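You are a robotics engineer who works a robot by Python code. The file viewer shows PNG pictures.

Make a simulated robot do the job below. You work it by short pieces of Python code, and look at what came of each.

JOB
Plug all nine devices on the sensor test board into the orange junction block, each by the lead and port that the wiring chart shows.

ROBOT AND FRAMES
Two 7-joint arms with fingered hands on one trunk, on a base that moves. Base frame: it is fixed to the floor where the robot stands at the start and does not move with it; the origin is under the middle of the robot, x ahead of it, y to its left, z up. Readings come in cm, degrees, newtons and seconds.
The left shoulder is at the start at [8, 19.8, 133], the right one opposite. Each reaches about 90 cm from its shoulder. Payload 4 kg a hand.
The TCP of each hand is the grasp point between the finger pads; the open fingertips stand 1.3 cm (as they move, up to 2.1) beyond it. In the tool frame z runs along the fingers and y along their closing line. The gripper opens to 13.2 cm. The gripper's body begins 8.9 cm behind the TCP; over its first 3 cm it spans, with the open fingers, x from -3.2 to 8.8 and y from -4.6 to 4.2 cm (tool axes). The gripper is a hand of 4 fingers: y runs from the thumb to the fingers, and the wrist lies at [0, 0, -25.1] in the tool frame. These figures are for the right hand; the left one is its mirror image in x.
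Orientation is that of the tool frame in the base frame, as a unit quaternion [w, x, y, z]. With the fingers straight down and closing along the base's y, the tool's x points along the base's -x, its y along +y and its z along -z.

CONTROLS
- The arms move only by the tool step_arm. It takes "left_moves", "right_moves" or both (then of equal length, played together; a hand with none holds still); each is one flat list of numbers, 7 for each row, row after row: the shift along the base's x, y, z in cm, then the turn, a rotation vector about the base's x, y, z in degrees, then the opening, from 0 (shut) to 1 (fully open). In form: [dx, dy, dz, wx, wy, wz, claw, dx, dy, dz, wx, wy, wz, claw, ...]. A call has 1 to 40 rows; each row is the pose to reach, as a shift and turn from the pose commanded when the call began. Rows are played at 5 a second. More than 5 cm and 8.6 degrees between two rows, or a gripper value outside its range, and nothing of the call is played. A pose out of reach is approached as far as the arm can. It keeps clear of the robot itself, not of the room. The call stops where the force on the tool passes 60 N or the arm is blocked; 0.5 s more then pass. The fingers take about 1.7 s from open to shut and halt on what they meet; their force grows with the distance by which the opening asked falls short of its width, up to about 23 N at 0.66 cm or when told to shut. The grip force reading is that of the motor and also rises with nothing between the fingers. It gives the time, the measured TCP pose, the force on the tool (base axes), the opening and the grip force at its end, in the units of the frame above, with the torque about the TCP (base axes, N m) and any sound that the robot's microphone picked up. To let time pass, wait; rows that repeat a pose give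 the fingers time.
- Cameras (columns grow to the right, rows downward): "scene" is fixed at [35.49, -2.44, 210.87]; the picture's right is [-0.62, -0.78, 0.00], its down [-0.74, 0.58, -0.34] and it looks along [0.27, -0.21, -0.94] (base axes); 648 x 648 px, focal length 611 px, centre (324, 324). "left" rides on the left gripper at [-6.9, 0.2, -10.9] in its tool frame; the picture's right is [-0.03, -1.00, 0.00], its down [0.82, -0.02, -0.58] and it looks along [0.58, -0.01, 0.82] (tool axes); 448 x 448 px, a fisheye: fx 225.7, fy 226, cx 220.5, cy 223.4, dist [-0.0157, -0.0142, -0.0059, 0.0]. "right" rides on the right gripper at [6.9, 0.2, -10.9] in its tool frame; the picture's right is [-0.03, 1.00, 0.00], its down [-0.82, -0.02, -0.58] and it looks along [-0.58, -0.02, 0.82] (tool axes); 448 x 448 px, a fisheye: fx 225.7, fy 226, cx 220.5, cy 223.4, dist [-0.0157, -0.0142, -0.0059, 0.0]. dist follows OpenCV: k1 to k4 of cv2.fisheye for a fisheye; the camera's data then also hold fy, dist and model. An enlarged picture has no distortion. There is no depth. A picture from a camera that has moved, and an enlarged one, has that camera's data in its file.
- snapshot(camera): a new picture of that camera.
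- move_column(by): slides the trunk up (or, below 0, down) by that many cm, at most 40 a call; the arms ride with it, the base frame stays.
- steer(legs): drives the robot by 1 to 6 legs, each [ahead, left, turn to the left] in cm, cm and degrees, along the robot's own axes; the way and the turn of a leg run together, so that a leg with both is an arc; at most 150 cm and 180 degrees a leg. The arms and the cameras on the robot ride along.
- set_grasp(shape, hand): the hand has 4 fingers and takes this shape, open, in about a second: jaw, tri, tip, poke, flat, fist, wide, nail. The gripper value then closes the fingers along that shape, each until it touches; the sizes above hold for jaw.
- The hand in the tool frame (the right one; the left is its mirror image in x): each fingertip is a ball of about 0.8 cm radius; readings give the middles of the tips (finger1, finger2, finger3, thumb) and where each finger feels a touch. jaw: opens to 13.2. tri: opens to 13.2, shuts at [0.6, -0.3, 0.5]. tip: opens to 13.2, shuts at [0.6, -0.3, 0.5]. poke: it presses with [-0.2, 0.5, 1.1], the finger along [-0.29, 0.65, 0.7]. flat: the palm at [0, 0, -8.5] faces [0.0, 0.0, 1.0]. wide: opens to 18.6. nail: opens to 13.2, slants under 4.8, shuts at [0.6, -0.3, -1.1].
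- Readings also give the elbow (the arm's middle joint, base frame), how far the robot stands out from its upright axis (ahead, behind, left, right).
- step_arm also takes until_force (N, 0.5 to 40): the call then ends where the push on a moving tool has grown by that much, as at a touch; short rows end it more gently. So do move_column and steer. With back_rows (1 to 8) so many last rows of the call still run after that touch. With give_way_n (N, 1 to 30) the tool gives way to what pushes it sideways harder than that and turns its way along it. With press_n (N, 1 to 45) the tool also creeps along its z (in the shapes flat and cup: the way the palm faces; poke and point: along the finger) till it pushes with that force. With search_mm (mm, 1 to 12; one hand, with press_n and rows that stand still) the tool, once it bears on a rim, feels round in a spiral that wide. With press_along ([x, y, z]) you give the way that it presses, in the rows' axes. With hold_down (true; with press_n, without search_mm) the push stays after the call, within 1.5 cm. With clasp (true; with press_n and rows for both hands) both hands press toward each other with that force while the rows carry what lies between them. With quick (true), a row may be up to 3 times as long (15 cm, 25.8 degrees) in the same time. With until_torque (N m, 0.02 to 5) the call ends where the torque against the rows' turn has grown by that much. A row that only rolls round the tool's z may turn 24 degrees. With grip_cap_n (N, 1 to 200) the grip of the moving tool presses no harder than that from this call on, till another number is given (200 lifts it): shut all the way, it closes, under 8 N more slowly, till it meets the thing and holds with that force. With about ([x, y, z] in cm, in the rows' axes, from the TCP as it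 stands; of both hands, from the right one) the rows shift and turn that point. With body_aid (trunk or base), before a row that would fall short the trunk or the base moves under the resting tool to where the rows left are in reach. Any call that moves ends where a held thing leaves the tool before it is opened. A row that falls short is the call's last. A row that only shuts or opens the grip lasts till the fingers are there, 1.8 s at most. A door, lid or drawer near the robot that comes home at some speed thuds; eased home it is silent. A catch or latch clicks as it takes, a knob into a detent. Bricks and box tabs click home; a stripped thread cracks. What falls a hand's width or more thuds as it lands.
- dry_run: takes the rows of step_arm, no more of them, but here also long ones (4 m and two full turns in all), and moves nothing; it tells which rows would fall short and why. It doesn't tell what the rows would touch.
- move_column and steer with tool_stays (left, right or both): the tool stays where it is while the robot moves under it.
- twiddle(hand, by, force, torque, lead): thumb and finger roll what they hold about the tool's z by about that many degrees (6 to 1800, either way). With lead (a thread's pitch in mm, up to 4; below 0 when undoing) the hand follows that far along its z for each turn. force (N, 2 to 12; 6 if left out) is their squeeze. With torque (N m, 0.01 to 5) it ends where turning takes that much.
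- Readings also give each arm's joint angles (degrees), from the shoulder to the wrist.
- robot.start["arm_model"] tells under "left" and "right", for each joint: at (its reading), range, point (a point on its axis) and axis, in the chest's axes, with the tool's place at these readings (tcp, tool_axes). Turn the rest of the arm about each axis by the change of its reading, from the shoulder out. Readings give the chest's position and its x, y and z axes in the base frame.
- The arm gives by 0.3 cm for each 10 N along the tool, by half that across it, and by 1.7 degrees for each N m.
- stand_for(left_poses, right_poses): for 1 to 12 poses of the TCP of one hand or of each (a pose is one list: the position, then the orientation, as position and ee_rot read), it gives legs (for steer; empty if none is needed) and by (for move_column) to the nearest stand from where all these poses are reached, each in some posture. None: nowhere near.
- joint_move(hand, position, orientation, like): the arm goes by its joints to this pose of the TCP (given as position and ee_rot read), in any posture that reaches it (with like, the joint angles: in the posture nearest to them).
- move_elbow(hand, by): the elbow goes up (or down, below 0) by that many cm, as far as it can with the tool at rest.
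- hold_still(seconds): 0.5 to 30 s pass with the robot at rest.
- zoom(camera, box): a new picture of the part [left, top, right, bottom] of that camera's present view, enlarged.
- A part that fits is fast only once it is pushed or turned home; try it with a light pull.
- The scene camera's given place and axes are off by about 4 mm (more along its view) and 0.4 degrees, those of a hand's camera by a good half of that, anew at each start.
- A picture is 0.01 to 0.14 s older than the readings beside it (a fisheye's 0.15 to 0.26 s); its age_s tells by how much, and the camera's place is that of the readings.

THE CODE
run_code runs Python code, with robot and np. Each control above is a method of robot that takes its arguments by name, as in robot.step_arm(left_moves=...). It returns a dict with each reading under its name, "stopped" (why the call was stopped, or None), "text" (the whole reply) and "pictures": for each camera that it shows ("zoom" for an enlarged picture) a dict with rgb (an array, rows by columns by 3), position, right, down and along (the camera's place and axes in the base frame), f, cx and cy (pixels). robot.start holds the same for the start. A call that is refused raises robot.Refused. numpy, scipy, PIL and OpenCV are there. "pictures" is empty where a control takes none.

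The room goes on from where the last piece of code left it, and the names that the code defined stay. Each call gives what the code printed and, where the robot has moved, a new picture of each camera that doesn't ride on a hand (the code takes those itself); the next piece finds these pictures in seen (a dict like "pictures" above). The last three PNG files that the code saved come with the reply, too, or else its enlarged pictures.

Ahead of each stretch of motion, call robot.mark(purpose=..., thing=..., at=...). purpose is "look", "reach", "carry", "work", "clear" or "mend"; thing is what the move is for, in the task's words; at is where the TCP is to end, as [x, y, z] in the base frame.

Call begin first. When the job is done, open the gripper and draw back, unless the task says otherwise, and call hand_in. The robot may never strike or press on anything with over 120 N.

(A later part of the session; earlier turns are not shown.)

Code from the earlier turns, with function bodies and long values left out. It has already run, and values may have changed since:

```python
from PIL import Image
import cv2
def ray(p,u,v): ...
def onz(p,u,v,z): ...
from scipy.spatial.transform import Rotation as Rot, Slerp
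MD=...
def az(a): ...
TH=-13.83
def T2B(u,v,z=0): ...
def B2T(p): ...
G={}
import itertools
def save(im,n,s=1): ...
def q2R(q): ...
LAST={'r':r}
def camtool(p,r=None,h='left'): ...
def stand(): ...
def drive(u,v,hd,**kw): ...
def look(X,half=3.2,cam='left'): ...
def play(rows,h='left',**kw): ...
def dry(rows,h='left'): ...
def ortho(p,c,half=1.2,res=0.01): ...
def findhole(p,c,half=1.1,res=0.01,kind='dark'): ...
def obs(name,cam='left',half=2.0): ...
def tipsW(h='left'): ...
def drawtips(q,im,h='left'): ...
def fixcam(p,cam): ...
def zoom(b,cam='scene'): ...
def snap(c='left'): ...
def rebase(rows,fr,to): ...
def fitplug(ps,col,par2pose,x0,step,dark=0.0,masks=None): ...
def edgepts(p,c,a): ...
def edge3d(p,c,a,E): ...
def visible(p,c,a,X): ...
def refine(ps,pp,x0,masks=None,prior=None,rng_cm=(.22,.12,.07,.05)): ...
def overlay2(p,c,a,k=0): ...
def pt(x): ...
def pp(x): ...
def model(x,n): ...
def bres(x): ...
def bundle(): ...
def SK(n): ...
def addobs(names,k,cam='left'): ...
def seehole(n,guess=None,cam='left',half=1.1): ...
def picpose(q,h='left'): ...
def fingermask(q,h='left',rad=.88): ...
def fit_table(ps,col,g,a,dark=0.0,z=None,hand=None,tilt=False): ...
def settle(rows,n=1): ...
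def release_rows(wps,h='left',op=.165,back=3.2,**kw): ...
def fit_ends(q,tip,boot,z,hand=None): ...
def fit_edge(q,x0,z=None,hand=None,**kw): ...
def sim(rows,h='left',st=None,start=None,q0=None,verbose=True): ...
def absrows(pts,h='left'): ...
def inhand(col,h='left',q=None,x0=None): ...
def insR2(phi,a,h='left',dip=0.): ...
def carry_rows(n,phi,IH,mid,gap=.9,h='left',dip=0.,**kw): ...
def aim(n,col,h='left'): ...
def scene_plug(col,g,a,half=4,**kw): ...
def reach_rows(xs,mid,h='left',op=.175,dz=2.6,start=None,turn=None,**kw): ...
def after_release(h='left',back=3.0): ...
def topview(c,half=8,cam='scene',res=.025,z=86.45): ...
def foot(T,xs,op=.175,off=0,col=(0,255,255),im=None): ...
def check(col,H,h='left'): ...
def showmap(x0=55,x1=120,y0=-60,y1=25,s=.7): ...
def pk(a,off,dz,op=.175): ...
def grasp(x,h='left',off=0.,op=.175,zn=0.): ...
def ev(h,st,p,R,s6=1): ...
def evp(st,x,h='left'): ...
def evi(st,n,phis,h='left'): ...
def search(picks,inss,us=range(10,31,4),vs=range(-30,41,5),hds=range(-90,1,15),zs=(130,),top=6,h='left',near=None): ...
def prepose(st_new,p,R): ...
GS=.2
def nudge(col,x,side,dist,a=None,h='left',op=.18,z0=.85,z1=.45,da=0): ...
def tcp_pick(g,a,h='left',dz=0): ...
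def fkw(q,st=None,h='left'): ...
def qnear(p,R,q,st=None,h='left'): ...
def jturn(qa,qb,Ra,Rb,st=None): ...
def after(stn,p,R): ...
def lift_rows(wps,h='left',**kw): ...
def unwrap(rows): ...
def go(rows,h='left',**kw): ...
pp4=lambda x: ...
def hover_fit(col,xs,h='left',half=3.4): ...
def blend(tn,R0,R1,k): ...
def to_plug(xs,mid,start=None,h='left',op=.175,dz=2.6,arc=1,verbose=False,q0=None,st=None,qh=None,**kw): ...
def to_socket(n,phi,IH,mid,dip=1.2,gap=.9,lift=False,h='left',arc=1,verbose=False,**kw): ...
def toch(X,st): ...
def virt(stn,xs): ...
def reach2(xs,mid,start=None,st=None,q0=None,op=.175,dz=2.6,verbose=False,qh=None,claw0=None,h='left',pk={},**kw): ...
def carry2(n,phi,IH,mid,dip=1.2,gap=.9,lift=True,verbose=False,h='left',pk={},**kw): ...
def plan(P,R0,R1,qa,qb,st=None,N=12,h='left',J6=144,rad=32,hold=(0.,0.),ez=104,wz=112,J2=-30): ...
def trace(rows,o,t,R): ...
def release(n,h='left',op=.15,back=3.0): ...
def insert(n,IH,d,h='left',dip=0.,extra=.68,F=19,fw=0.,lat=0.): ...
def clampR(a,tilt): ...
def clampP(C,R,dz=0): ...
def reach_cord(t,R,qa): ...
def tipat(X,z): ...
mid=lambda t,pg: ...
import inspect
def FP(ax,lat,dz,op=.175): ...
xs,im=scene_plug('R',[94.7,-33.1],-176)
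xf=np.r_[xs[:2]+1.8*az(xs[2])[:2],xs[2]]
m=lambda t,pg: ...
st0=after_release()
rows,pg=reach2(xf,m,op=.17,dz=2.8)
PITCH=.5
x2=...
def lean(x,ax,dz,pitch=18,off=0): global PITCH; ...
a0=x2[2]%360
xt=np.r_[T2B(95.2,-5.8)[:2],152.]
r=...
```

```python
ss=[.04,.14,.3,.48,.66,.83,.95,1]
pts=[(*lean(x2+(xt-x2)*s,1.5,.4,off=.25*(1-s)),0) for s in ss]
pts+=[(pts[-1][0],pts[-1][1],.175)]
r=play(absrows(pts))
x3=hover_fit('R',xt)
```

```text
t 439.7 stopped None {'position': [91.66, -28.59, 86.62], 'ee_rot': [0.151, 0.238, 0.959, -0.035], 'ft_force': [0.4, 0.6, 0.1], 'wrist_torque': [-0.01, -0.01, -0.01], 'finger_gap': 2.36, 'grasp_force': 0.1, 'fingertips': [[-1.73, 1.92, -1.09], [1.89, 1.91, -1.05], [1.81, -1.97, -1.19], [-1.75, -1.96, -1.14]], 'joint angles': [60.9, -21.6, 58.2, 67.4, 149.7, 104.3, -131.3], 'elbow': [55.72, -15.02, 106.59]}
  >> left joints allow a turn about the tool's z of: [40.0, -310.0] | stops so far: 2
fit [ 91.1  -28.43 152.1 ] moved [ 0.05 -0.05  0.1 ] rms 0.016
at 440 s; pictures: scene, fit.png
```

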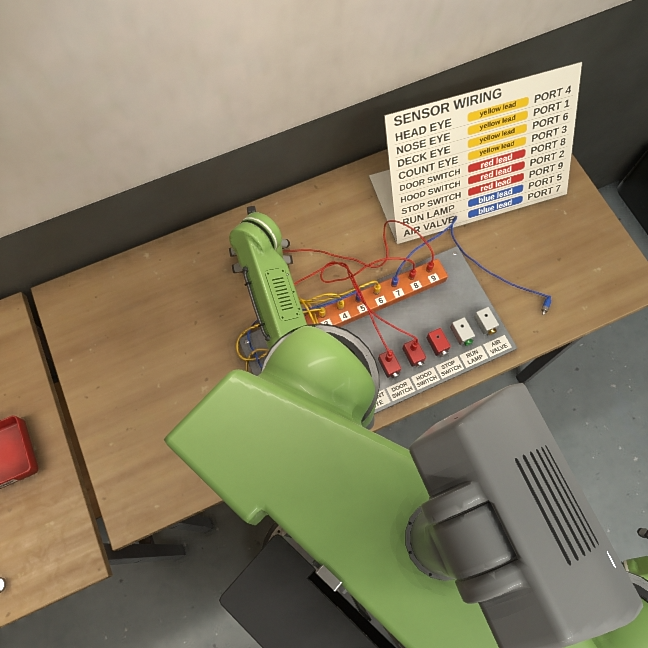

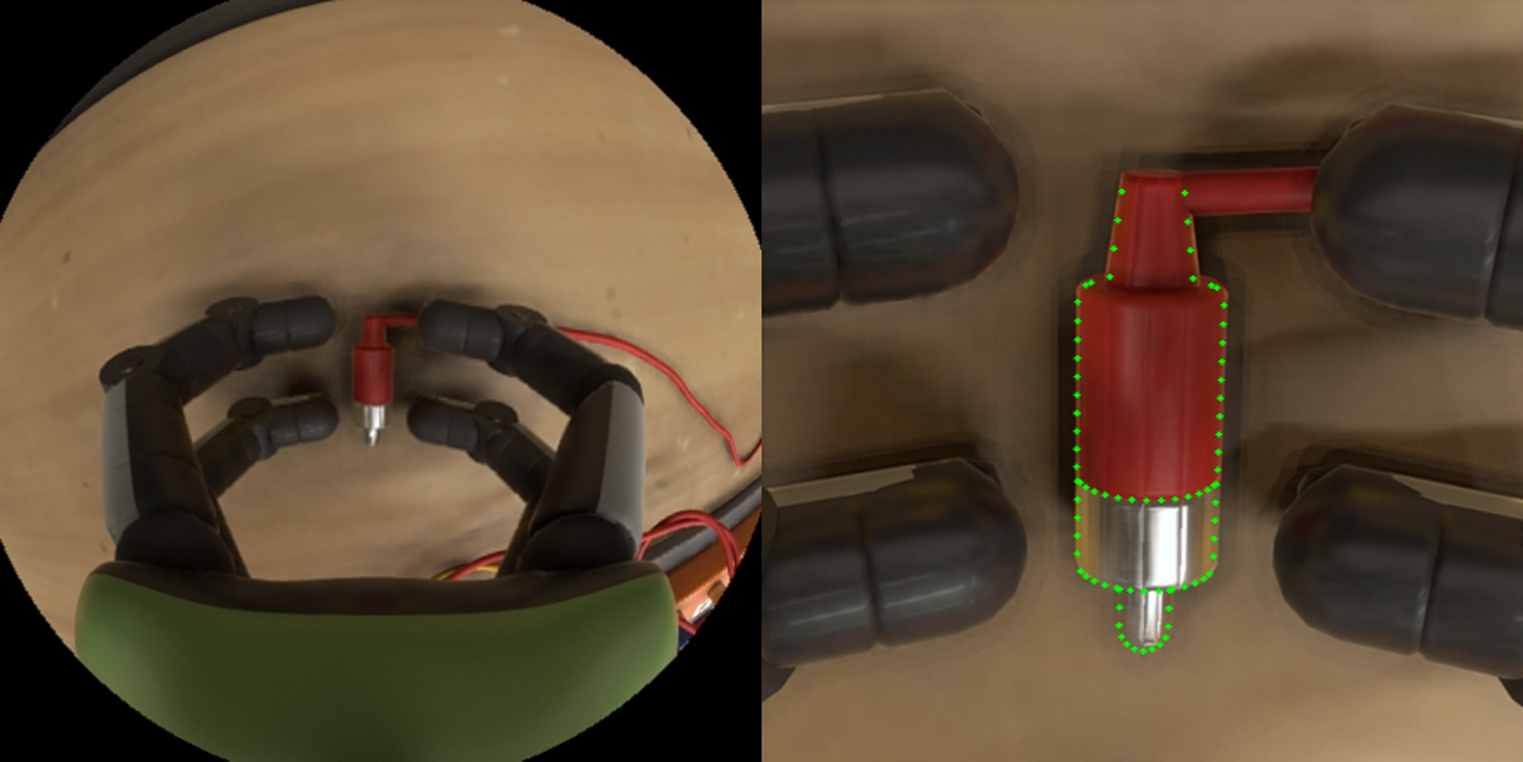

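```python
robot.mark(purpose='reach',thing='free plug of the port 9 lead',at=tcp_pick(x3[:2],x3[2])[0].tolist())
r=play(absrows([(*lean(x3,ax,dz,pitch=pt_),.175) for ax,dz,pt_ in ((.6,.6,14),(-.15,.55,7.5),(-.2,.35,1.5),(-.2,-.05,.5))]))
if not r['stopped'] and abs(r['left_ft_force'][2])<5:
    play([[0,0,0,0,0,0,.175],[0,0,0,0,0,0,0],[0,0,0,0,0,0,0],[0,0,0,0,0,0,0]],press_n=3,grip_cap_n=5)
    IH=inhand('R'); print(IH['x'].round(2),IH['zg'],IH['rms'],IH['a'].round(3))
    save(np.hstack([snap('left')['rgb'],IH['im']]),'fit',1.5)
```

```text
t 440.8 stopped None {'position': [92.88, -29.35, 85.87], 'ee_rot': [0.002, 0.24, 0.971, -0.002], 'ft_force': [0.0, 0.4, -1.3], 'wrist_torque': [0.01, 0.0, -0.02], 'finger_gap': 2.33, 'grasp_force': 0.2, 'fingertips': [[-1.85, 2.03, -1.11], [1.89, 1.91, -1.05], [1.81, -1.97, -1.19], [-1.75, -1.96, -1.14]], 'joint angles': [59.3, -1.4, 56.4, 43.4, 138.5, 121.4, -138.8], 'elbow': [63.97, -18.18, 110.0]}
  >> left joints allow a turn about the tool's z of: [40.0, -320.0] | stops so far: 2
t 443.2 stopped stopped in row 3 (left hand): the held thing left the tool; the commanded pose is now the measured one {'position': [92.71, -29.49, 85.67], 'ee_rot': [0.003, 0.241, 0.971, -0.002], 'ft_force': [-0.5, -0.1, -0.2], 'mean force': [0.01, -0.08, 0.35], 'wrist_torque': [0.02, -0.02, -0.01], 'finger_gap': 0.37, 'grasp_force': 4.7, 'fingertips': [[-1.79, 0.43, -1.25], [1.75, 1.35, -1.2], [1.79, -1.35, -1.21], [-1.91, -0.77, -1.21]], 'touch': [None, [1.87, 0.67, -1.02], [1.77, -0.67, -1.11], None], 'joint angles': [59.2, -1.5, 56.0, 43.6, 138.8, 120.8, -138.4], 'elbow': [64.13, -18.5, 110.13]}
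  >> left joints allow a turn about the tool's z of: [40.0, -320.0] | stops so far: 2 | stopped in row 3 (left hand): the held thing left the tool; the commanded pose is now the measured one
[ 2.24  0.02 -0.85 -0.48  0.19] 0.2321502622129179 0.005571157532833128 [ 1.    -0.008 -0.015]
at 443 s; pictures: scene, fit.png
```

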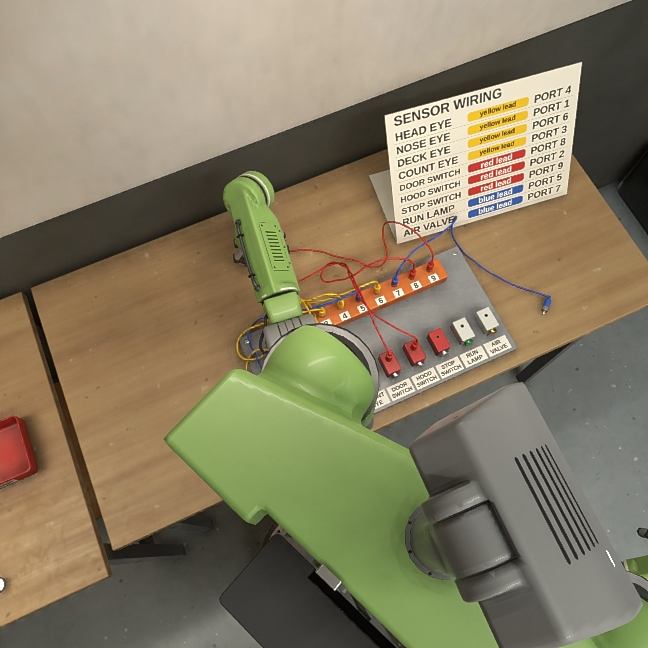

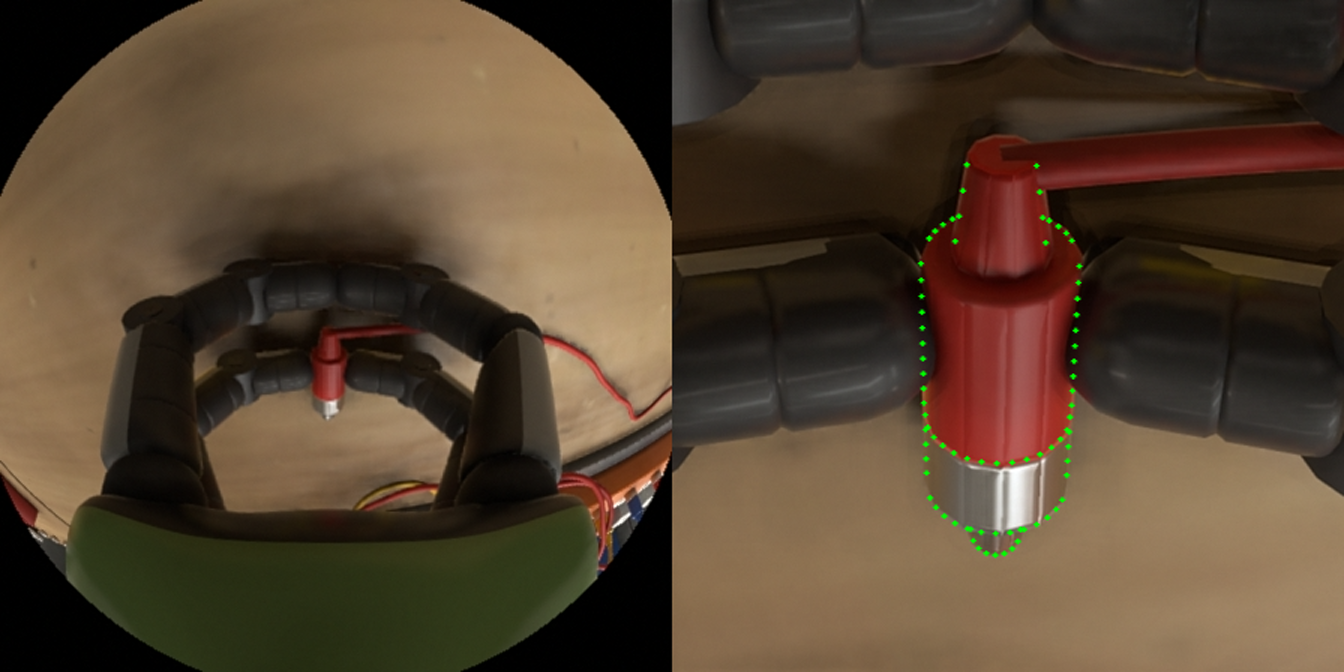

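```python
m=lambda t,p:[T2B(95,-9,98),T2B(88,-18,107),T2B(77,-26,108.5),T2B(67,-31,105.5),p+T2B(.3,0,4.5),p+T2B(0,0,1.5)]
rows,p2=carry2('D7',3,IH,m,dip=0,verbose=True); dry(unwrap(rows))
```

```text
sim n 20 wrist radius min 31.9 dist 33.4 51.7 margin 14.6 step 11.5 J2min -31.0 J6 122.0 149.0 end [-45. -18.  46.  53.  33. 149. -52.]
[97.1 -6.5] 86.3 low [95. -6.] 86.0 wrist [97. -6.] 111.0 r 46.0 [  59.   -1.   56.   43.  138.  122. -138.]
[97.1 -6.5] 87.1 low [95. -6.] 87.0 wrist [97. -6.] 112.0 r 46.0 [  59.   -1.   56.   45.  137.  124. -140.]
[97.1 -6.5] 88.3 low [95. -6.] 88.0 wrist [97. -6.] 113.0 r 46.0 [  59.   -1.   58.   45.  135.  126. -141.]
[96.8 -6.8] 90.4 low [95. -6.] 90.0 wrist [96. -7.] 115.0 r 45.0 [  58.   -5.   63.   46.  133.  129. -141.]
[96.1 -7.7] 94.5 low [94. -7.] 94.0 wrist [93. -9.] 119.0 r 43.0 [  55.  -10.   68.   55.  126.  134. -140.]
[95. -9.] 98.0 low [93. -9.] 98.0 wrist [ 89. -12.] 122.0 r 40.0 [  50.  -16.   72.   63.  119.  136. -135.]
[ 93.6 -11. ] 101.2 low [ 92. -11.] 101.0 wrist [ 85. -15.] 124.0 r 37.0 [  43.  -19.   71.   72.  109.  140. -132.]
[ 91.7 -13.7] 104.1 low [ 87. -14.] 103.0 wrist [ 81. -19.] 126.0 r 35.0 [  34.  -22.   71.   80.   98.  142. -128.]
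[ 89.3 -16.6] 106.4 low [ 85. -17.] 105.0 wrist [ 76. -23.] 127.0 r 33.0 [  24.  -25.   72.   83.   90.  142. -120.]
[ 86.2 -19.6] 107.5 low [ 82. -20.] 105.0 wrist [ 70. -26.] 125.0 r 32.0 [  12.  -28.   72.   85.   80.  140. -110.]
[ 82.8 -22.3] 108.1 low [ 79. -22.] 105.0 wrist [ 65. -29.] 124.0 r 32.0 [   1.  -31.   72.   85.   71.  140. -101.]
[ 79.1 -24.7] 108.5 low [ 76. -25.] 105.0 wrist [ 59. -31.] 122.0 r 32.0 [-10. -31.  69.  85.  61. 142. -94.]
[ 75.6 -26.8] 108.4 low [ 73. -27.] 105.0 wrist [ 54. -33.] 119.0 r 32.0 [-20. -31.  66.  84.  52. 143. -87.]
[ 72.  -28.6] 107.7 low [ 70. -29.] 104.0 wrist [ 49. -33.] 115.0 r 33.0 [-28. -31.  64.  79.  45. 144. -79.]
[ 68.7 -30.2] 106.5 low [ 67. -30.] 102.0 wrist [ 44. -33.] 111.0 r 34.0 [-36. -31.  62.  73.  39. 144. -71.]
[ 65.8 -31.5] 104.4 low [ 65. -32.] 100.0 wrist [ 41. -33.] 106.0 r 34.0 [-41. -28.  57.  68.  34. 145. -64.]
[ 63.9 -32.2] 100.5 low [ 63. -32.] 96.0 wrist [ 39. -33.] 100.0 r 35.0 [-45. -22.  48.  63.  31. 146. -57.]
[ 63.7 -32.3] 97.5 low [ 63. -32.] 93.0 wrist [ 39. -33.] 97.0 r 35.0 [-45. -18.  44.  58.  32. 149. -54.]
[ 63.6 -32.2] 96.1 low [ 63. -32.] 92.0 wrist [ 39. -34.] 96.0 r 35.0 [-45. -18.  46.  53.  33. 149. -52.]
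[ 63.6 -32.2] 96.1 low [ 63. -32.] 92.0 wrist [ 39. -34.] 96.0 r 35.0 [-45. -18.  46.  53.  33. 149. -52.]
dry 20 every row is in reach
left fingertips at the last pose, as now bent (base frame): [[53.1, -45.7, 98.0], [53.2, -44.9, 94.4], [52.7, -47.4, 94.3], [52.8, -47.0, 98.0]]
at 443 s; pictures: scene
```

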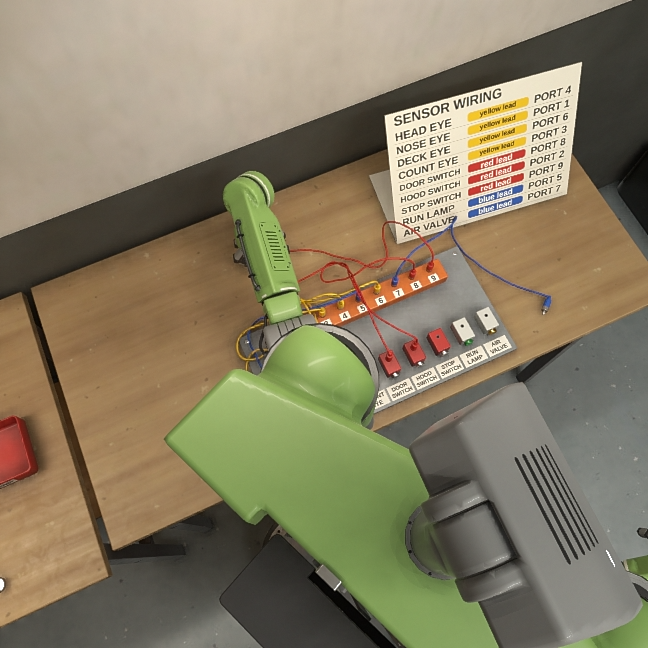

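```python
robot.mark(purpose='carry',thing='port 9 lead to STOP SWITCH',at=p2.tolist())
r=go(rows)
if not r['stopped']: IH,H,d=aim('D7','R')
```

```text
t 448.4 stopped None {'position': [54.13, -46.25, 96.12], 'ee_rot': [0.705, 0.072, 0.702, -0.064], 'ft_force': [0.3, -0.4, -0.6], 'wrist_torque': [-0.01, 0.02, -0.01], 'finger_gap': 0.37, 'grasp_force': 4.9, 'fingertips': [[-1.79, 0.43, -1.25], [1.75, 1.35, -1.2], [1.79, -1.35, -1.21], [-1.91, -0.77, -1.21]], 'touch': [None, [1.78, 0.64, -1.1], [1.77, -0.72, -1.1], None], 'joint angles': [-44.8, -21.4, 52.5, 47.6, 33.1, 149.8, -50.0], 'elbow': [46.25, -17.19, 105.76]}
  >> left joints allow a turn about the tool's z of: [140.0, -230.0] | stops so far: 2
inhand [ 2.22 -0.   -1.37 -0.27  0.2 ] zg 0.23 rms 0.003 tilt [-0.016  0.008 -1.   ] hole-model [-0.05  0.19  0.04] 0.78 d [-0.18  0.08 -1.01]
at 448 s; pictures: scene, fit.png
```

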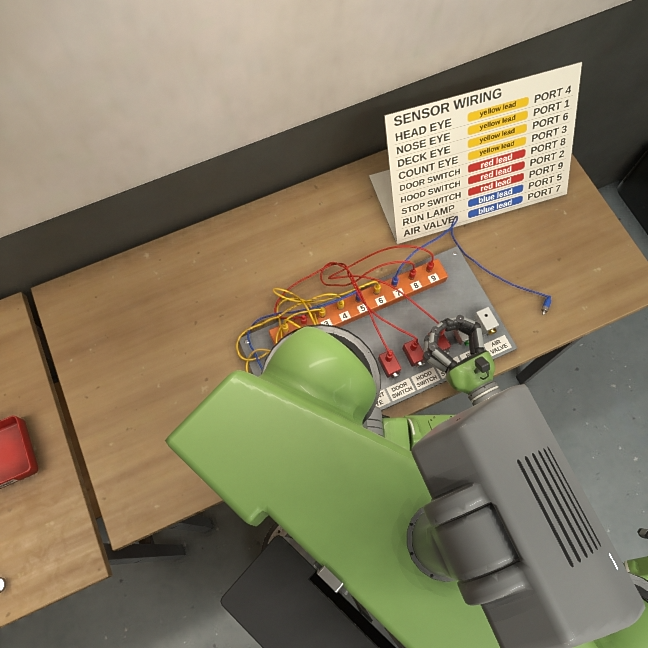

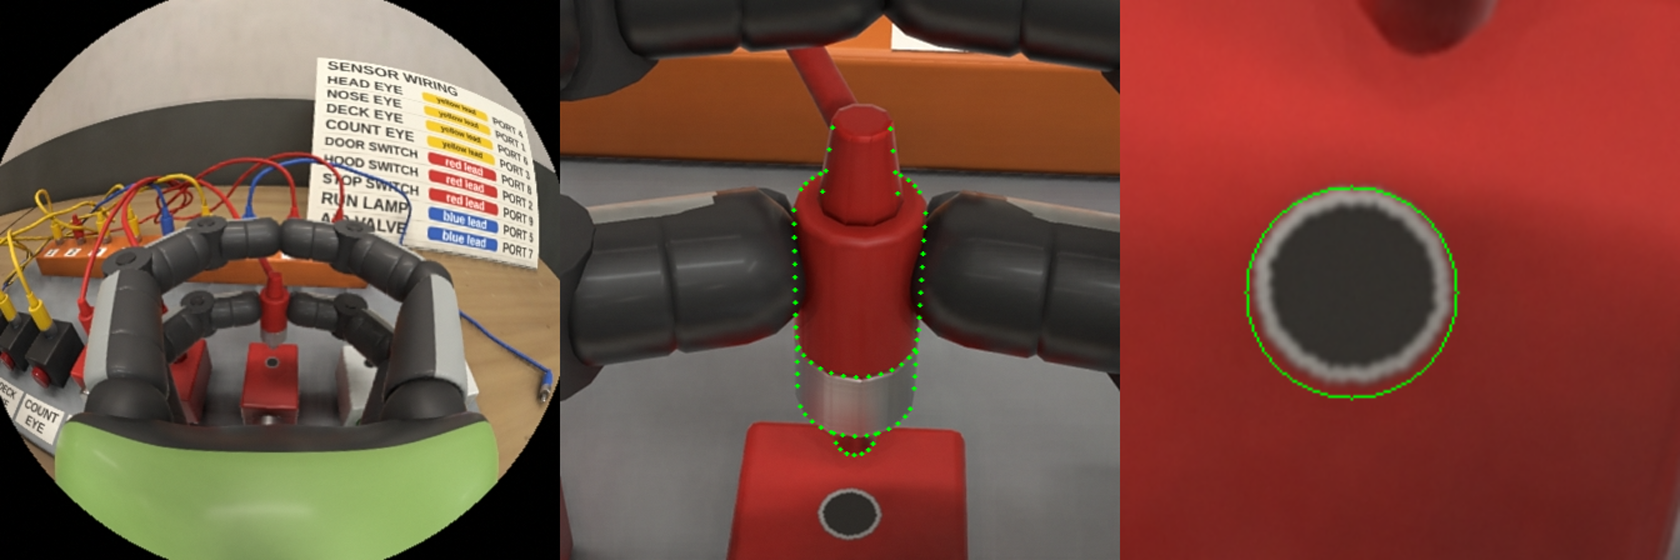

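```python
ok=insert('D7',IH,d,dip=0,fw=.22,lat=.06); print(ok); I=check('R',H)
```

```text
t 450.8 stopped stopped in row 9 (left hand): the force on the tool changed by as much as was asked; the commanded pose now lies on the row's line, as far along as the tool got {'position': [54.01, -46.19, 94.71], 'ee_rot': [0.705, 0.072, 0.702, -0.064], 'ft_force': [0.2, 0.0, -1.3], 'wrist_torque': [-0.02, -0.05, -0.03], 'finger_gap': 0.26, 'grasp_force': 10.2, 'fingertips': [[-1.85, 0.42, -1.23], [1.76, 1.22, -1.13], [1.81, -1.23, -1.17], [-1.89, -0.73, -1.08]], 'touch': [None, [1.82, 0.66, -1.13], [1.75, -0.78, -1.1], None], 'joint angles': [-45.2, -19.3, 50.0, 45.8, 34.0, 150.1, -47.7], 'elbow': [45.74, -17.88, 105.16]}
  >> left joints allow a turn about the tool's z of: [140.0, -230.0] | stops so far: 2 | stopped in row 9 (left hand): the force on the tool changed by as much as was asked; the commanded pose now lies on the row's line, as far along as the tool got
depth 0.4
shift [0.18 0.05]
t 452.6 stopped None {'position': [54.1, -46.32, 93.91], 'ee_rot': [0.706, 0.067, 0.702, -0.065], 'ft_force': [1.3, 1.2, 17.1], 'wrist_torque': [0.11, 0.15, -0.04], 'finger_gap': 0.18, 'grasp_force': 21.8, 'fingertips': [[-1.85, 0.42, -1.23], [1.76, 1.22, -1.13], [1.78, -1.05, -1.27], [-1.89, -0.57, -1.18]], 'touch': [None, [1.76, 0.71, -1.25], [1.77, -0.71, -1.15], None], 'joint angles': [-44.8, -17.5, 47.9, 44.7, 35.0, 149.2, -45.3], 'elbow': [45.98, -18.15, 104.75]}
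  >> left joints allow a turn about the tool's z of: [140.0, -220.0] | heard: snap | stops so far: 2
depth 1.2
True
after [  4.6    0.82  -1.5  -20.63   0.6 ] tip-hole [ 0.29 -1.13 -3.39] [-0.082 -0.339 -0.937]
at 453 s; pictures: scene, fit.png
```

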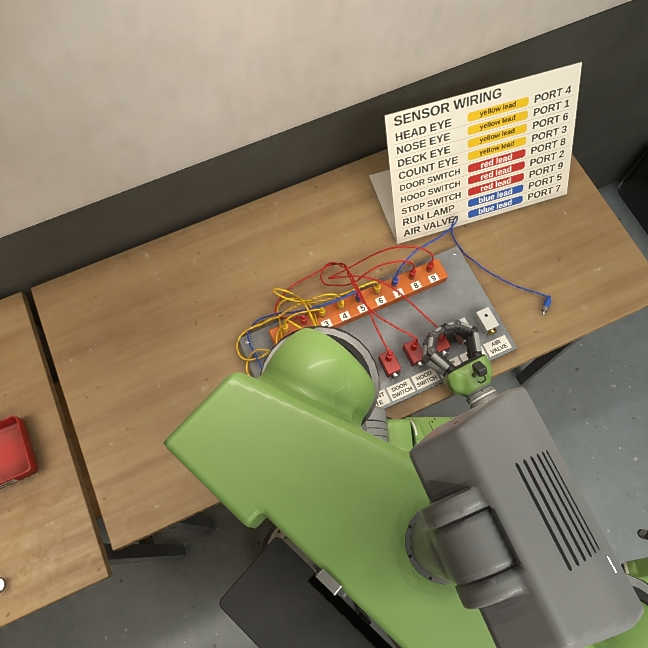

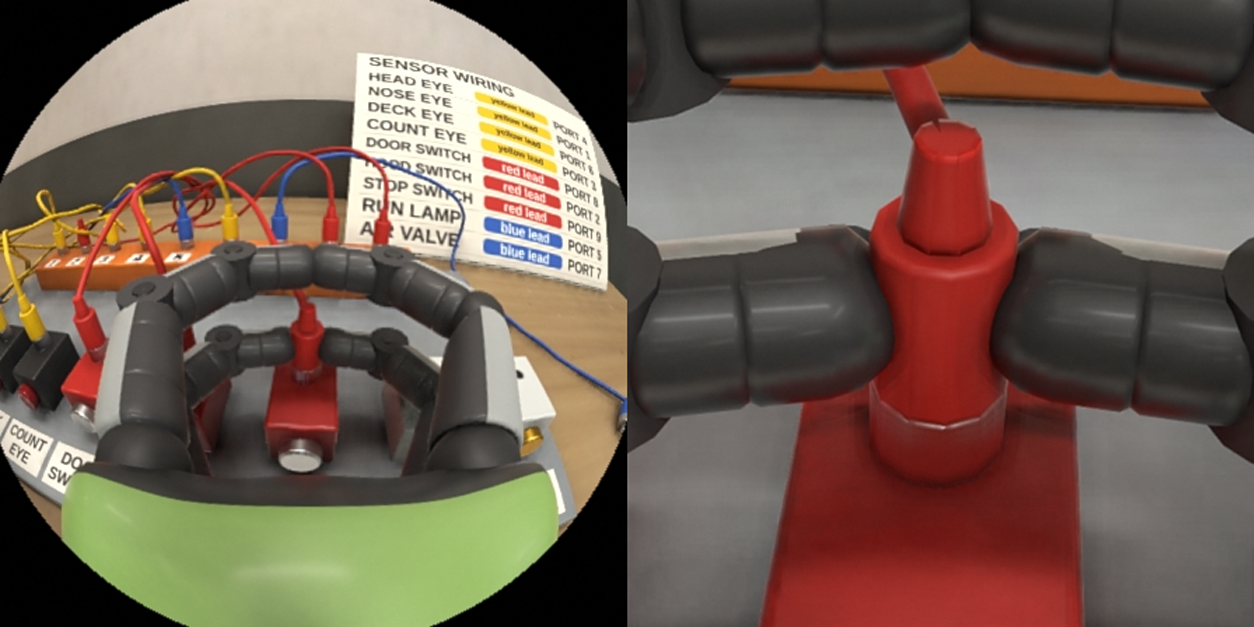

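```python
sc=snap('scene'); g=onz(sc,546,303,86.45); print(g)
T=topview(g,7); 
xs,im=scene_plug('B',g[:2],118); print(xs.round(2),B2T(xs[:2]),LAST['rms'])
q=look([g[0],g[1],86.6],5,'left')
save(np.hstack([cv2.resize(T['img'],(560,560)),cv2.resize(im,(560,560)),cv2.resize(q['rgb'],(560,560))]),'top')
showmap(32,82,-85,-40,.7)
```

```text
[ 44.61815478 -71.95390275  86.45      ]
[ 44.07 -71.77 115.38] [ 59.94605199 -59.15417366] 0.00401527633353699
at 453 s; pictures: top.png, map.png
```

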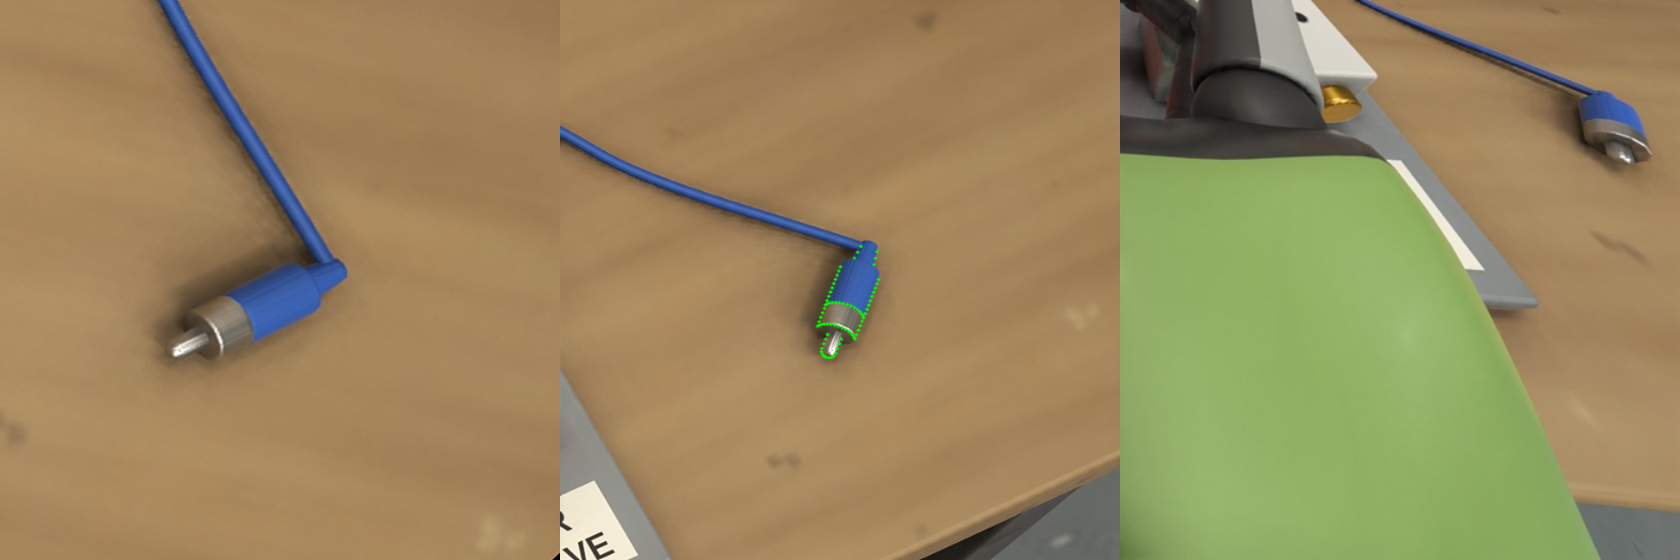

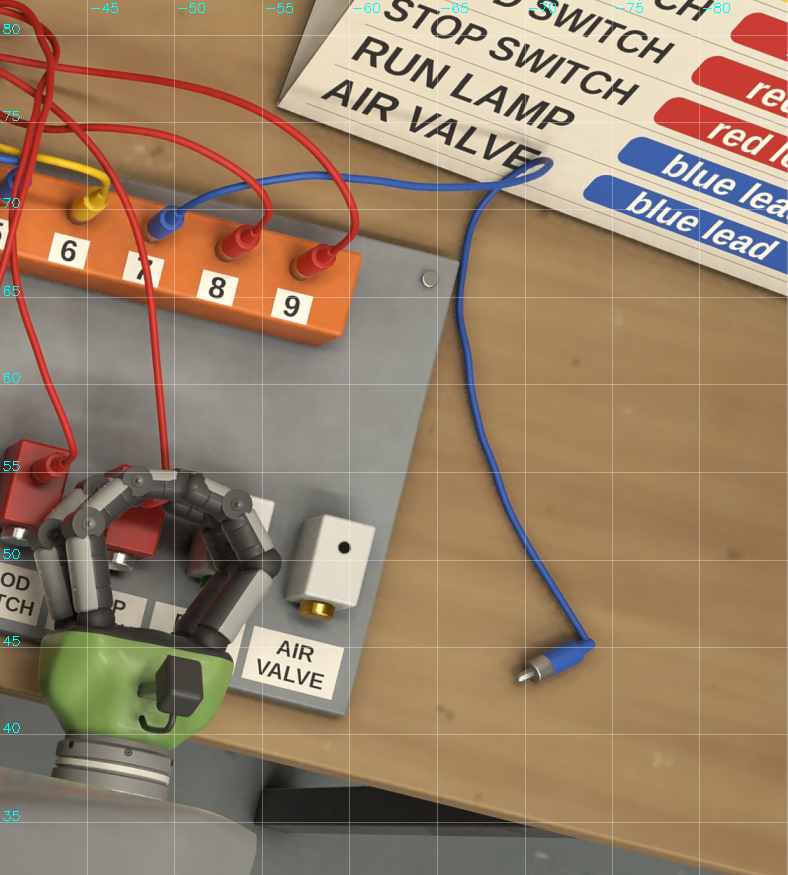

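```python
import glob,os
fs=sorted(glob.glob('*_left.png'),key=lambda f:os.path.getmtime(f)); print(os.getcwd(),len(fs),fs[-30:])
im=Image.open(fs[-1]); print(im.info.keys(), {k:str(v)[:400] for k,v in im.info.items()})
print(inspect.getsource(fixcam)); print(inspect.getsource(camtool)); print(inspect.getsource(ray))
```

```text
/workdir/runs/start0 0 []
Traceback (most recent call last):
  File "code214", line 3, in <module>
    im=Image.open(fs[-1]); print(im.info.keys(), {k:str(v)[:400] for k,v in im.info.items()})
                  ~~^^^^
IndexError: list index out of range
at 453 s; pictures: none, as the robot has not moved
```

```python
fs=sorted(glob.glob('**/*.png',recursive=True),key=lambda f:os.path.getmtime(f)); print(len(fs),fs[-20:])
```

```text
1250 ['b.png', 'c.png', 'left0.png', 'right.png', 'left.png', 'fit2.png', 'tips.png', 'holes.png', 'z2.png', 'z.png', 'r.png', 'l2.png', 's.png', 'l.png', 'sc.png', 'lf.png', 'cam.png', 'fit.png', 'top.png', 'map.png']
at 453 s; pictures: none, as the robot has not moved
```

```python
ct=camtool(snap('left'))
def oldcam(t,qq):
    R=q2R(qq); q=dict(ct); q['position']=np.array(t)+R@ct['position']
    for k in('right','down','along'): q[k]=R@ct[k]
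    return q
c1=oldcam([95.11,-9.54,88.51],[0.005,-0.422,0.907,0.0])
for px in((24,457),(30,462),(40,467),(70,483),(100,492)):
    X=onz(c1,px[0]/1.5,px[1]/1.5,86.4); print(px,X.round(1),B2T(X[:2]).round(1))
c2=oldcam([93.99,-9.56,86.51],[0.003,-0.422,0.907,0.004])
for px in((17,436),(25,440),(35,446)):
    X=onz(c2,px[0]/1.4,px[1]/1.4,86.4); print(px,X.round(1),B2T(X[:2]).round(1))
print([f for f in fs if f[0].isdigit()][-12:])
for f in fs[-400:]:
    im=Image.open(f)
    if im.info and f[0].isdigit(): print(f,im.size,{k:str(v)[:300] for k,v in im.info.items()}); break
```

```text
(24, 457) [50.9 -1.5 86.4] [49.8 10.7]
(30, 462) [51.1 -2.6 86.4] [50.2  9.7]
(40, 467) [52.7 -4.2 86.4] [52.1  8.5]
(70, 483) [55.8 -8.6 86.4] [56.2  5. ]
(100, 492) [ 60.1 -11.9  86.4] [61.2  2.8]
(17, 436) [48.5 -1.3 86.4] [47.4 10.3]
(25, 440) [50.4 -2.8 86.4] [49.6  9.3]
(35, 446) [51.8 -4.5 86.4] [51.4  8. ]
[]
at 453 s; pictures: none, as the robot has not moved
```

```python
def baseclear(st):
    a=np.radians(st[2]-TH); C=np.array([[np.cos(a),np.sin(a)],[-np.sin(a),np.cos(a)]]); o=[]
    for leg in((54.5,35.5),(56,-80)):
        p=C@(np.array(leg)-st[:2]); dx=max(p[0]-25,-27.5-p[0]); dy=abs(p[1])-24
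        o.append(np.hypot(max(dx,0),max(dy,0)) if max(dx,dy)>0 else max(dx,dy))
    return min(o)
xg=np.array([50.8,-2.6,145.]); s0=stand(); res=[]
for st in itertools.product(range(2,33,4),range(-40,46,5),range(-90,1,15),(135.4,)):
    if baseclear(st)<4: continue
    e=evp(st,xg)
    if e<8: continue
    e2=min(evp(st,xg+[0,0,d_]) for d_ in(-25,25))
    cost=np.hypot(st[0]-s0[0],st[1]-s0[1])+.4*abs(st[2]-s0[2])
    res.append((round(cost),st,round(e),round(e2),round(evp(st,np.r_[T2B(63,33)[:2],145]))))
res.sort()
for a in res[:30]: print(a)
print(MD['left']['rg'],G['left']['P'][1])
```

```text
(31, (2, -10, -75, 135.4), 13, 6, -1)
(33, (2, -15, -75, 135.4), 9, 7, -99)
(37, (2, 20, -75, 135.4), 9, 6, 9)
(38, (6, -20, -60, 135.4), 15, 5, -2)
(39, (10, -25, -60, 135.4), 11, 3, -99)
(40, (2, 15, -60, 135.4), 14, 5, 12)
(40, (2, 25, -75, 135.4), 18, 13, 14)
(40, (6, 10, -45, 135.4), 9, 6, 9)
(40, (6, 20, -60, 135.4), 11, 9, 10)
(41, (6, 30, -75, 135.4), 18, 16, 16)
(41, (10, 25, -60, 135.4), 12, 10, 12)
(41, (14, 20, -45, 135.4), 8, 7, 8)
(42, (2, -20, -60, 135.4), 13, 8, -99)
(42, (2, 0, -45, 135.4), 11, 2, 5)
(42, (6, -25, -60, 135.4), 16, 5, -99)
(42, (14, 35, -75, 135.4), 14, 12, 4)
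(42, (18, 10, -15, 135.4), 12, 11, 12)
(42, (18, 30, -60, 135.4), 11, 8, -1)
(42, (22, 5, 0, 135.4), 8, 7, 12)
(43, (2, 5, -45, 135.4), 17, 7, 10)
(43, (2, 20, -60, 135.4), 24, 15, 15)
(43, (6, 15, -45, 135.4), 19, 13, 15)
(43, (10, 10, -30, 135.4), 16, 12, 13)
(43, (10, 20, -45, 135.4), 19, 17, 17)
(43, (10, 35, -75, 135.4), 23, 20, 13)
(43, (14, 5, -15, 135.4), 15, 8, 10)
(43, (14, 15, -30, 135.4), 16, 14, 15)
(43, (14, 30, -60, 135.4), 18, 16, 8)
(44, (2, 10, -45, 135.4), 24, 10, 14)
(44, (2, 30, -75, 135.4), 25, 22, 17)
[[-107.  107.]
 [ -66.  124.]
 [ -26.   95.]
 [   2.  147.]
 [-164.  164.]
 [-164.  164.]
 [-172.  172.]] [ 7.6727475  19.70148836  0.04000746]
at 453 s; pictures: none, as the robot has not moved
```

```python
for A in [(10,18,-45,135.4),(8,18,-45,135.4),(8,22,-52,135.4),(7,25,-58,135.4),(9,20,-48,135.4)]:
    print(A,round(baseclear(A),1),[round(evp(A,[50.8,-2.6,a])) for a in(100,120,145,170,190)],[round(evp(A,np.r_[T2B(u,v)[:2],a])) for u,v,a in((58,5,140),(54,20,135),(65,33,120),(78,38,120),(84,37,130))],B2T(virt(A,xg)[:2]).round(1),virt(A,xg)[2].round())
A=(8,19,-46,135.4); xv=virt(A,xg)
st0=after_release()
m=lambda t,pg:[t+T2B(-.8,0,5),(t+pg)/2+[0,0,3.5]]
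rows,pg=reach2(xv,m,start=st0,claw0=.15,dz=19,verbose=True)
```

```text
(10, 18, -45, 135.4) 14.6 [4, 14, 14, 12, 10] [34, 6, 5, -1, -1] [ 57.9 -31.1] 110.0
(8, 18, -45, 135.4) 16.1 [7, 19, 20, 18, 16] [34, 13, 4, 0, -99] [ 59.6 -32.2] 110.0
(8, 22, -52, 135.4) 15.7 [11, 21, 20, 18, 16] [34, 11, 5, 1, -3] [ 61.2 -31.9] 117.0
(7, 25, -58, 135.4) 16.7 [12, 24, 23, 21, 19] [34, 12, 5, 3, -3] [ 64.1 -31.7] 123.0
(9, 20, -48, 135.4) 14.9 [9, 18, 17, 16, 14] [34, 9, 4, 1, -2] [ 59.2 -31.8] 113.0
sim n 18 wrist radius min 28.9 dist 29.8 52.5 margin -15.5 step 12.1 J2min -43.0 J6 140.0 163.0 end [  -8.  -40.  111.   47.  107.  162. -144.]
[ 60.5 -32.2] 95.2 low [ 60. -32.] 91.0 wrist [ 36. -32.] 95.0 r 35.0 [-50. -22.  63.  31.  34. 153. -46.]
[ 60.2 -32.2] 96.1 low [ 59. -32.] 92.0 wrist [ 35. -29.] 96.0 r 33.0 [-52. -30.  68.  35.  39. 145. -45.]
[ 60.  -32.2] 97.6 low [ 59. -31.] 93.0 wrist [ 35. -29.] 99.0 r 32.0 [-53. -35.  72.  41.  42. 143. -55.]
[ 59.8 -32.2] 99.0 low [ 59. -30.] 95.0 wrist [ 35. -29.] 102.0 r 32.0 [-53. -37.  72.  49.  44. 142. -66.]
[ 59.8 -32.2] 100.3 low [ 54. -35.] 96.0 wrist [ 36. -28.] 105.0 r 32.0 [-53. -39.  72.  57.  46. 142. -77.]
[ 60.1 -32.5] 101.5 low [ 54. -35.] 98.0 wrist [ 36. -29.] 108.0 r 32.0 [-52. -40.  72.  63.  50. 141. -88.]
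[ 60.5 -32.8] 102.5 low [ 54. -34.] 99.0 wrist [ 37. -29.] 111.0 r 32.0 [-50. -41.  74.  69.  55. 140. -97.]
[ 60.6 -33.1] 103.1 low [ 54. -34.] 101.0 wrist [ 39. -29.] 115.0 r 31.0 [ -47.  -40.   71.   78.   60.  141. -106.]
[ 60.7 -33.3] 103.5 low [ 59. -30.] 101.0 wrist [ 41. -29.] 118.0 r 30.0 [ -44.  -40.   72.   83.   65.  142. -114.]
[ 60.7 -33.4] 103.7 low [ 58. -30.] 102.0 wrist [ 43. -29.] 121.0 r 30.0 [ -40.  -41.   74.   86.   72.  144. -119.]
[ 60.7 -33.5] 103.9 low [ 58. -30.] 102.0 wrist [ 46. -29.] 123.0 r 29.0 [ -35.  -40.   75.   89.   77.  148. -126.]
[ 60.7 -33.6] 104.0 low [ 58. -30.] 103.0 wrist [ 48. -29.] 125.0 r 29.0 [ -29.  -40.   78.   89.   83.  152. -132.]
[ 60.7 -33.7] 104.2 low [ 58. -30.] 104.0 wrist [ 51. -30.] 127.0 r 29.0 [ -23.  -43.   86.   84.   92.  153. -134.]
[ 60.7 -33.8] 104.4 low [ 60. -32.] 104.0 wrist [ 54. -31.] 128.0 r 31.0 [ -18.  -43.   94.   75.   96.  158. -140.]
[ 60.7 -34. ] 104.6 low [ 60. -33.] 104.0 wrist [ 57. -32.] 129.0 r 33.0 [ -13.  -42.  102.   63.  100.  162. -143.]
[ 60.7 -34.1] 104.7 low [ 60. -33.] 105.0 wrist [ 60. -34.] 130.0 r 34.0 [  -9.  -41.  108.   52.  105.  163. -144.]
[ 60.7 -34.2] 104.8 low [ 60. -33.] 105.0 wrist [ 61. -34.] 130.0 r 35.0 [  -8.  -40.  111.   47.  107.  162. -144.]
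[ 60.7 -34.2] 104.8 low [ 60. -33.] 105.0 wrist [ 61. -34.] 130.0 r 35.0 [  -8.  -40.  111.   47.  107.  162. -144.]
at 453 s; pictures: none, as the robot has not moved
```

```python
A=(8,20,-47,135.4)
xv=np.r_[T2B(47.8,-36.3)[:2],122.]
m=lambda t,pg:[t+T2B(-2.5,-.3,2.2),(t+pg)/2+[0,0,2]]
rows,pg=reach2(xv,m,start=st0,claw0=.15,dz=10,verbose=True)
pa,Ra=after(A,*tcp_pick(xv[:2],xv[2],dz=10)); print(B2T(pa[:2]),np.degrees(np.arctan2(Ra[1,0],Ra[0,0])))
```

```text
sim n 16 wrist radius min 31.9 dist 35.0 52.3 margin 11.1 step 10.5 J2min -38.0 J6 138.0 153.0 end [ -27.  -28.   82.   60.  118.  149. -103.]
[ 60.4 -32.2] 95.2 low [ 59. -32.] 91.0 wrist [ 35. -32.] 95.0 r 35.0 [-51. -23.  64.  30.  34. 153. -45.]
[ 59.6 -32.2] 96.2 low [ 59. -32.] 92.0 wrist [ 35. -29.] 97.0 r 33.0 [-54. -31.  69.  37.  40. 145. -44.]
[ 58.4 -32.4] 97.0 low [ 57. -32.] 93.0 wrist [ 34. -28.] 101.0 r 33.0 [-56. -35.  70.  47.  46. 142. -50.]
[ 57.4 -32.8] 97.2 low [ 55. -32.] 93.0 wrist [ 34. -28.] 104.0 r 33.0 [-56. -37.  71.  54.  53. 141. -55.]
[ 56.6 -33.5] 97.3 low [ 54. -32.] 94.0 wrist [ 34. -29.] 107.0 r 33.0 [-55. -38.  72.  60.  59. 140. -60.]
[ 55.8 -34.3] 97.3 low [ 53. -33.] 94.0 wrist [ 35. -29.] 110.0 r 33.0 [-53. -37.  70.  67.  66. 139. -65.]
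[ 55.  -34.9] 97.4 low [ 52. -33.] 95.0 wrist [ 36. -29.] 113.0 r 33.0 [-51. -37.  72.  70.  73. 138. -69.]
[ 54.1 -35.4] 97.3 low [ 51. -33.] 95.0 wrist [ 37. -30.] 115.0 r 32.0 [-49. -37.  72.  74.  81. 138. -74.]
[ 53.2 -35.9] 97.2 low [ 50. -33.] 95.0 wrist [ 39. -30.] 117.0 r 32.0 [-46. -36.  70.  79.  87. 139. -80.]
[ 52.4 -36.4] 97.0 low [ 49. -34.] 96.0 wrist [ 41. -31.] 119.0 r 32.0 [-42. -35.  70.  82.  95. 140. -85.]
[ 51.6 -36.7] 96.8 low [ 48. -34.] 96.0 wrist [ 43. -32.] 120.0 r 32.0 [-38. -35.  71.  81. 103. 140. -90.]
[ 50.9 -37.1] 96.5 low [ 50. -36.] 96.0 wrist [ 46. -33.] 121.0 r 33.0 [-33. -34.  75.  77. 110. 142. -94.]
[ 50.3 -37.3] 96.3 low [ 49. -36.] 96.0 wrist [ 48. -35.] 121.0 r 34.0 [ -29.  -31.   76.   74.  114.  147. -101.]
[ 49.6 -37.6] 96.0 low [ 48. -36.] 96.0 wrist [ 49. -37.] 121.0 r 36.0 [ -27.  -30.   80.   64.  117.  149. -102.]
[ 49.2 -37.7] 95.8 low [ 48. -36.] 96.0 wrist [ 49. -38.] 121.0 r 37.0 [ -27.  -28.   82.   60.  118.  149. -103.]
[ 49.2 -37.7] 95.8 low [ 48. -36.] 96.0 wrist [ 49. -38.] 121.0 r 37.0 [ -27.  -28.   82.   60.  118.  149. -103.]
[ 4.39411376e+01 -2.85048393e-02] 154.89999999999998
at 453 s; pictures: none, as the robot has not moved
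```

```python
release('D7')
rows,pg=reach2(xv,m,dz=10); r=dry(unwrap(rows))
if 'every row' in r['text']:
    robot.mark(purpose='reach',thing='free plug of the port 5 lead',at=T2B(52,9,88.5).tolist()); r=go(rows)
    if not r['stopped']:
        drive(*A[:3]); save(snap('left')['rgb'],'lf',1.8); showmap(35,100,-50,25,.55)
```

```text
t 453.8 stopped None {'position': [51.26, -45.62, 94.63], 'ee_rot': [0.706, 0.07, 0.702, -0.066], 'ft_force': [0.1, 0.1, 0.2], 'wrist_torque': [0.0, 0.02, 0.02], 'finger_gap': 1.91, 'grasp_force': 0.0, 'fingertips': [[-1.85, 1.6, -1.14], [1.84, 1.8, -1.11], [1.81, -1.78, -1.07], [-1.89, -1.87, -0.94]], 'joint angles': [-49.3, -17.0, 52.0, 39.9, 25.8, 161.5, -55.3], 'elbow': [44.89, -18.9, 105.95]}
  >> left joints allow a turn about the tool's z of: [140.0, -230.0] | stops so far: 2
sim n 16 wrist radius min 31.9 dist 35.0 52.3 margin 11.7 step 10.5 J2min -38.0 J6 138.0 152.0 end [ -27.  -28.   82.   60.  118.  149. -103.]
dry 16 every row is in reach
left fingertips at the last pose, as now bent (base frame): [[41.1, -49.1, 96.9], [39.3, -46.0, 96.8], [36.3, -47.9, 96.8], [38.2, -51.0, 96.8]]
t 457.2 stopped None {'position': [38.6, -48.4, 95.83], 'ee_rot': [0.003, 0.484, 0.875, 0.0], 'ft_force': [0.0, -0.2, 0.2], 'wrist_torque': [0.03, 0.0, -0.03], 'finger_gap': 2.17, 'grasp_force': 0.1, 'fingertips': [[-1.79, 1.86, -1.14], [1.82, 1.85, -1.15], [1.85, -1.87, -1.15], [-1.93, -1.93, -0.97]], 'joint angles': [-27.1, -27.2, 79.1, 62.5, 116.0, 152.1, -104.6], 'elbow': [47.4, -20.27, 111.76]}
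  >> left joints allow a turn about the tool's z of: [70.0, -280.0] | stops so far: 2
t 459.5 stopped None {'position': [43.1, -10.77, 95.68], 'ee_rot': [0.002, 0.216, 0.976, 0.002], 'ft_force': [0.8, -0.8, -1.1], 'wrist_torque': [-0.03, 0.04, -0.02], 'finger_gap': 2.17, 'grasp_force': 0.1, 'fingertips': [[-1.79, 1.86, -1.14], [1.82, 1.85, -1.15], [1.85, -1.87, -1.15], [-1.93, -1.93, -0.97]], 'joint angles': [-27.1, -27.1, 79.0, 62.6, 116.1, 152.0, -104.5], 'elbow': [34.65, 17.63, 111.49]}
  >> stops so far: 2
stand [  8.1  19.8 -47.2 134.2] [50.5, 27.5, 30.8, 47.5]
at 459 s; pictures: scene, lf.png, map.png
```

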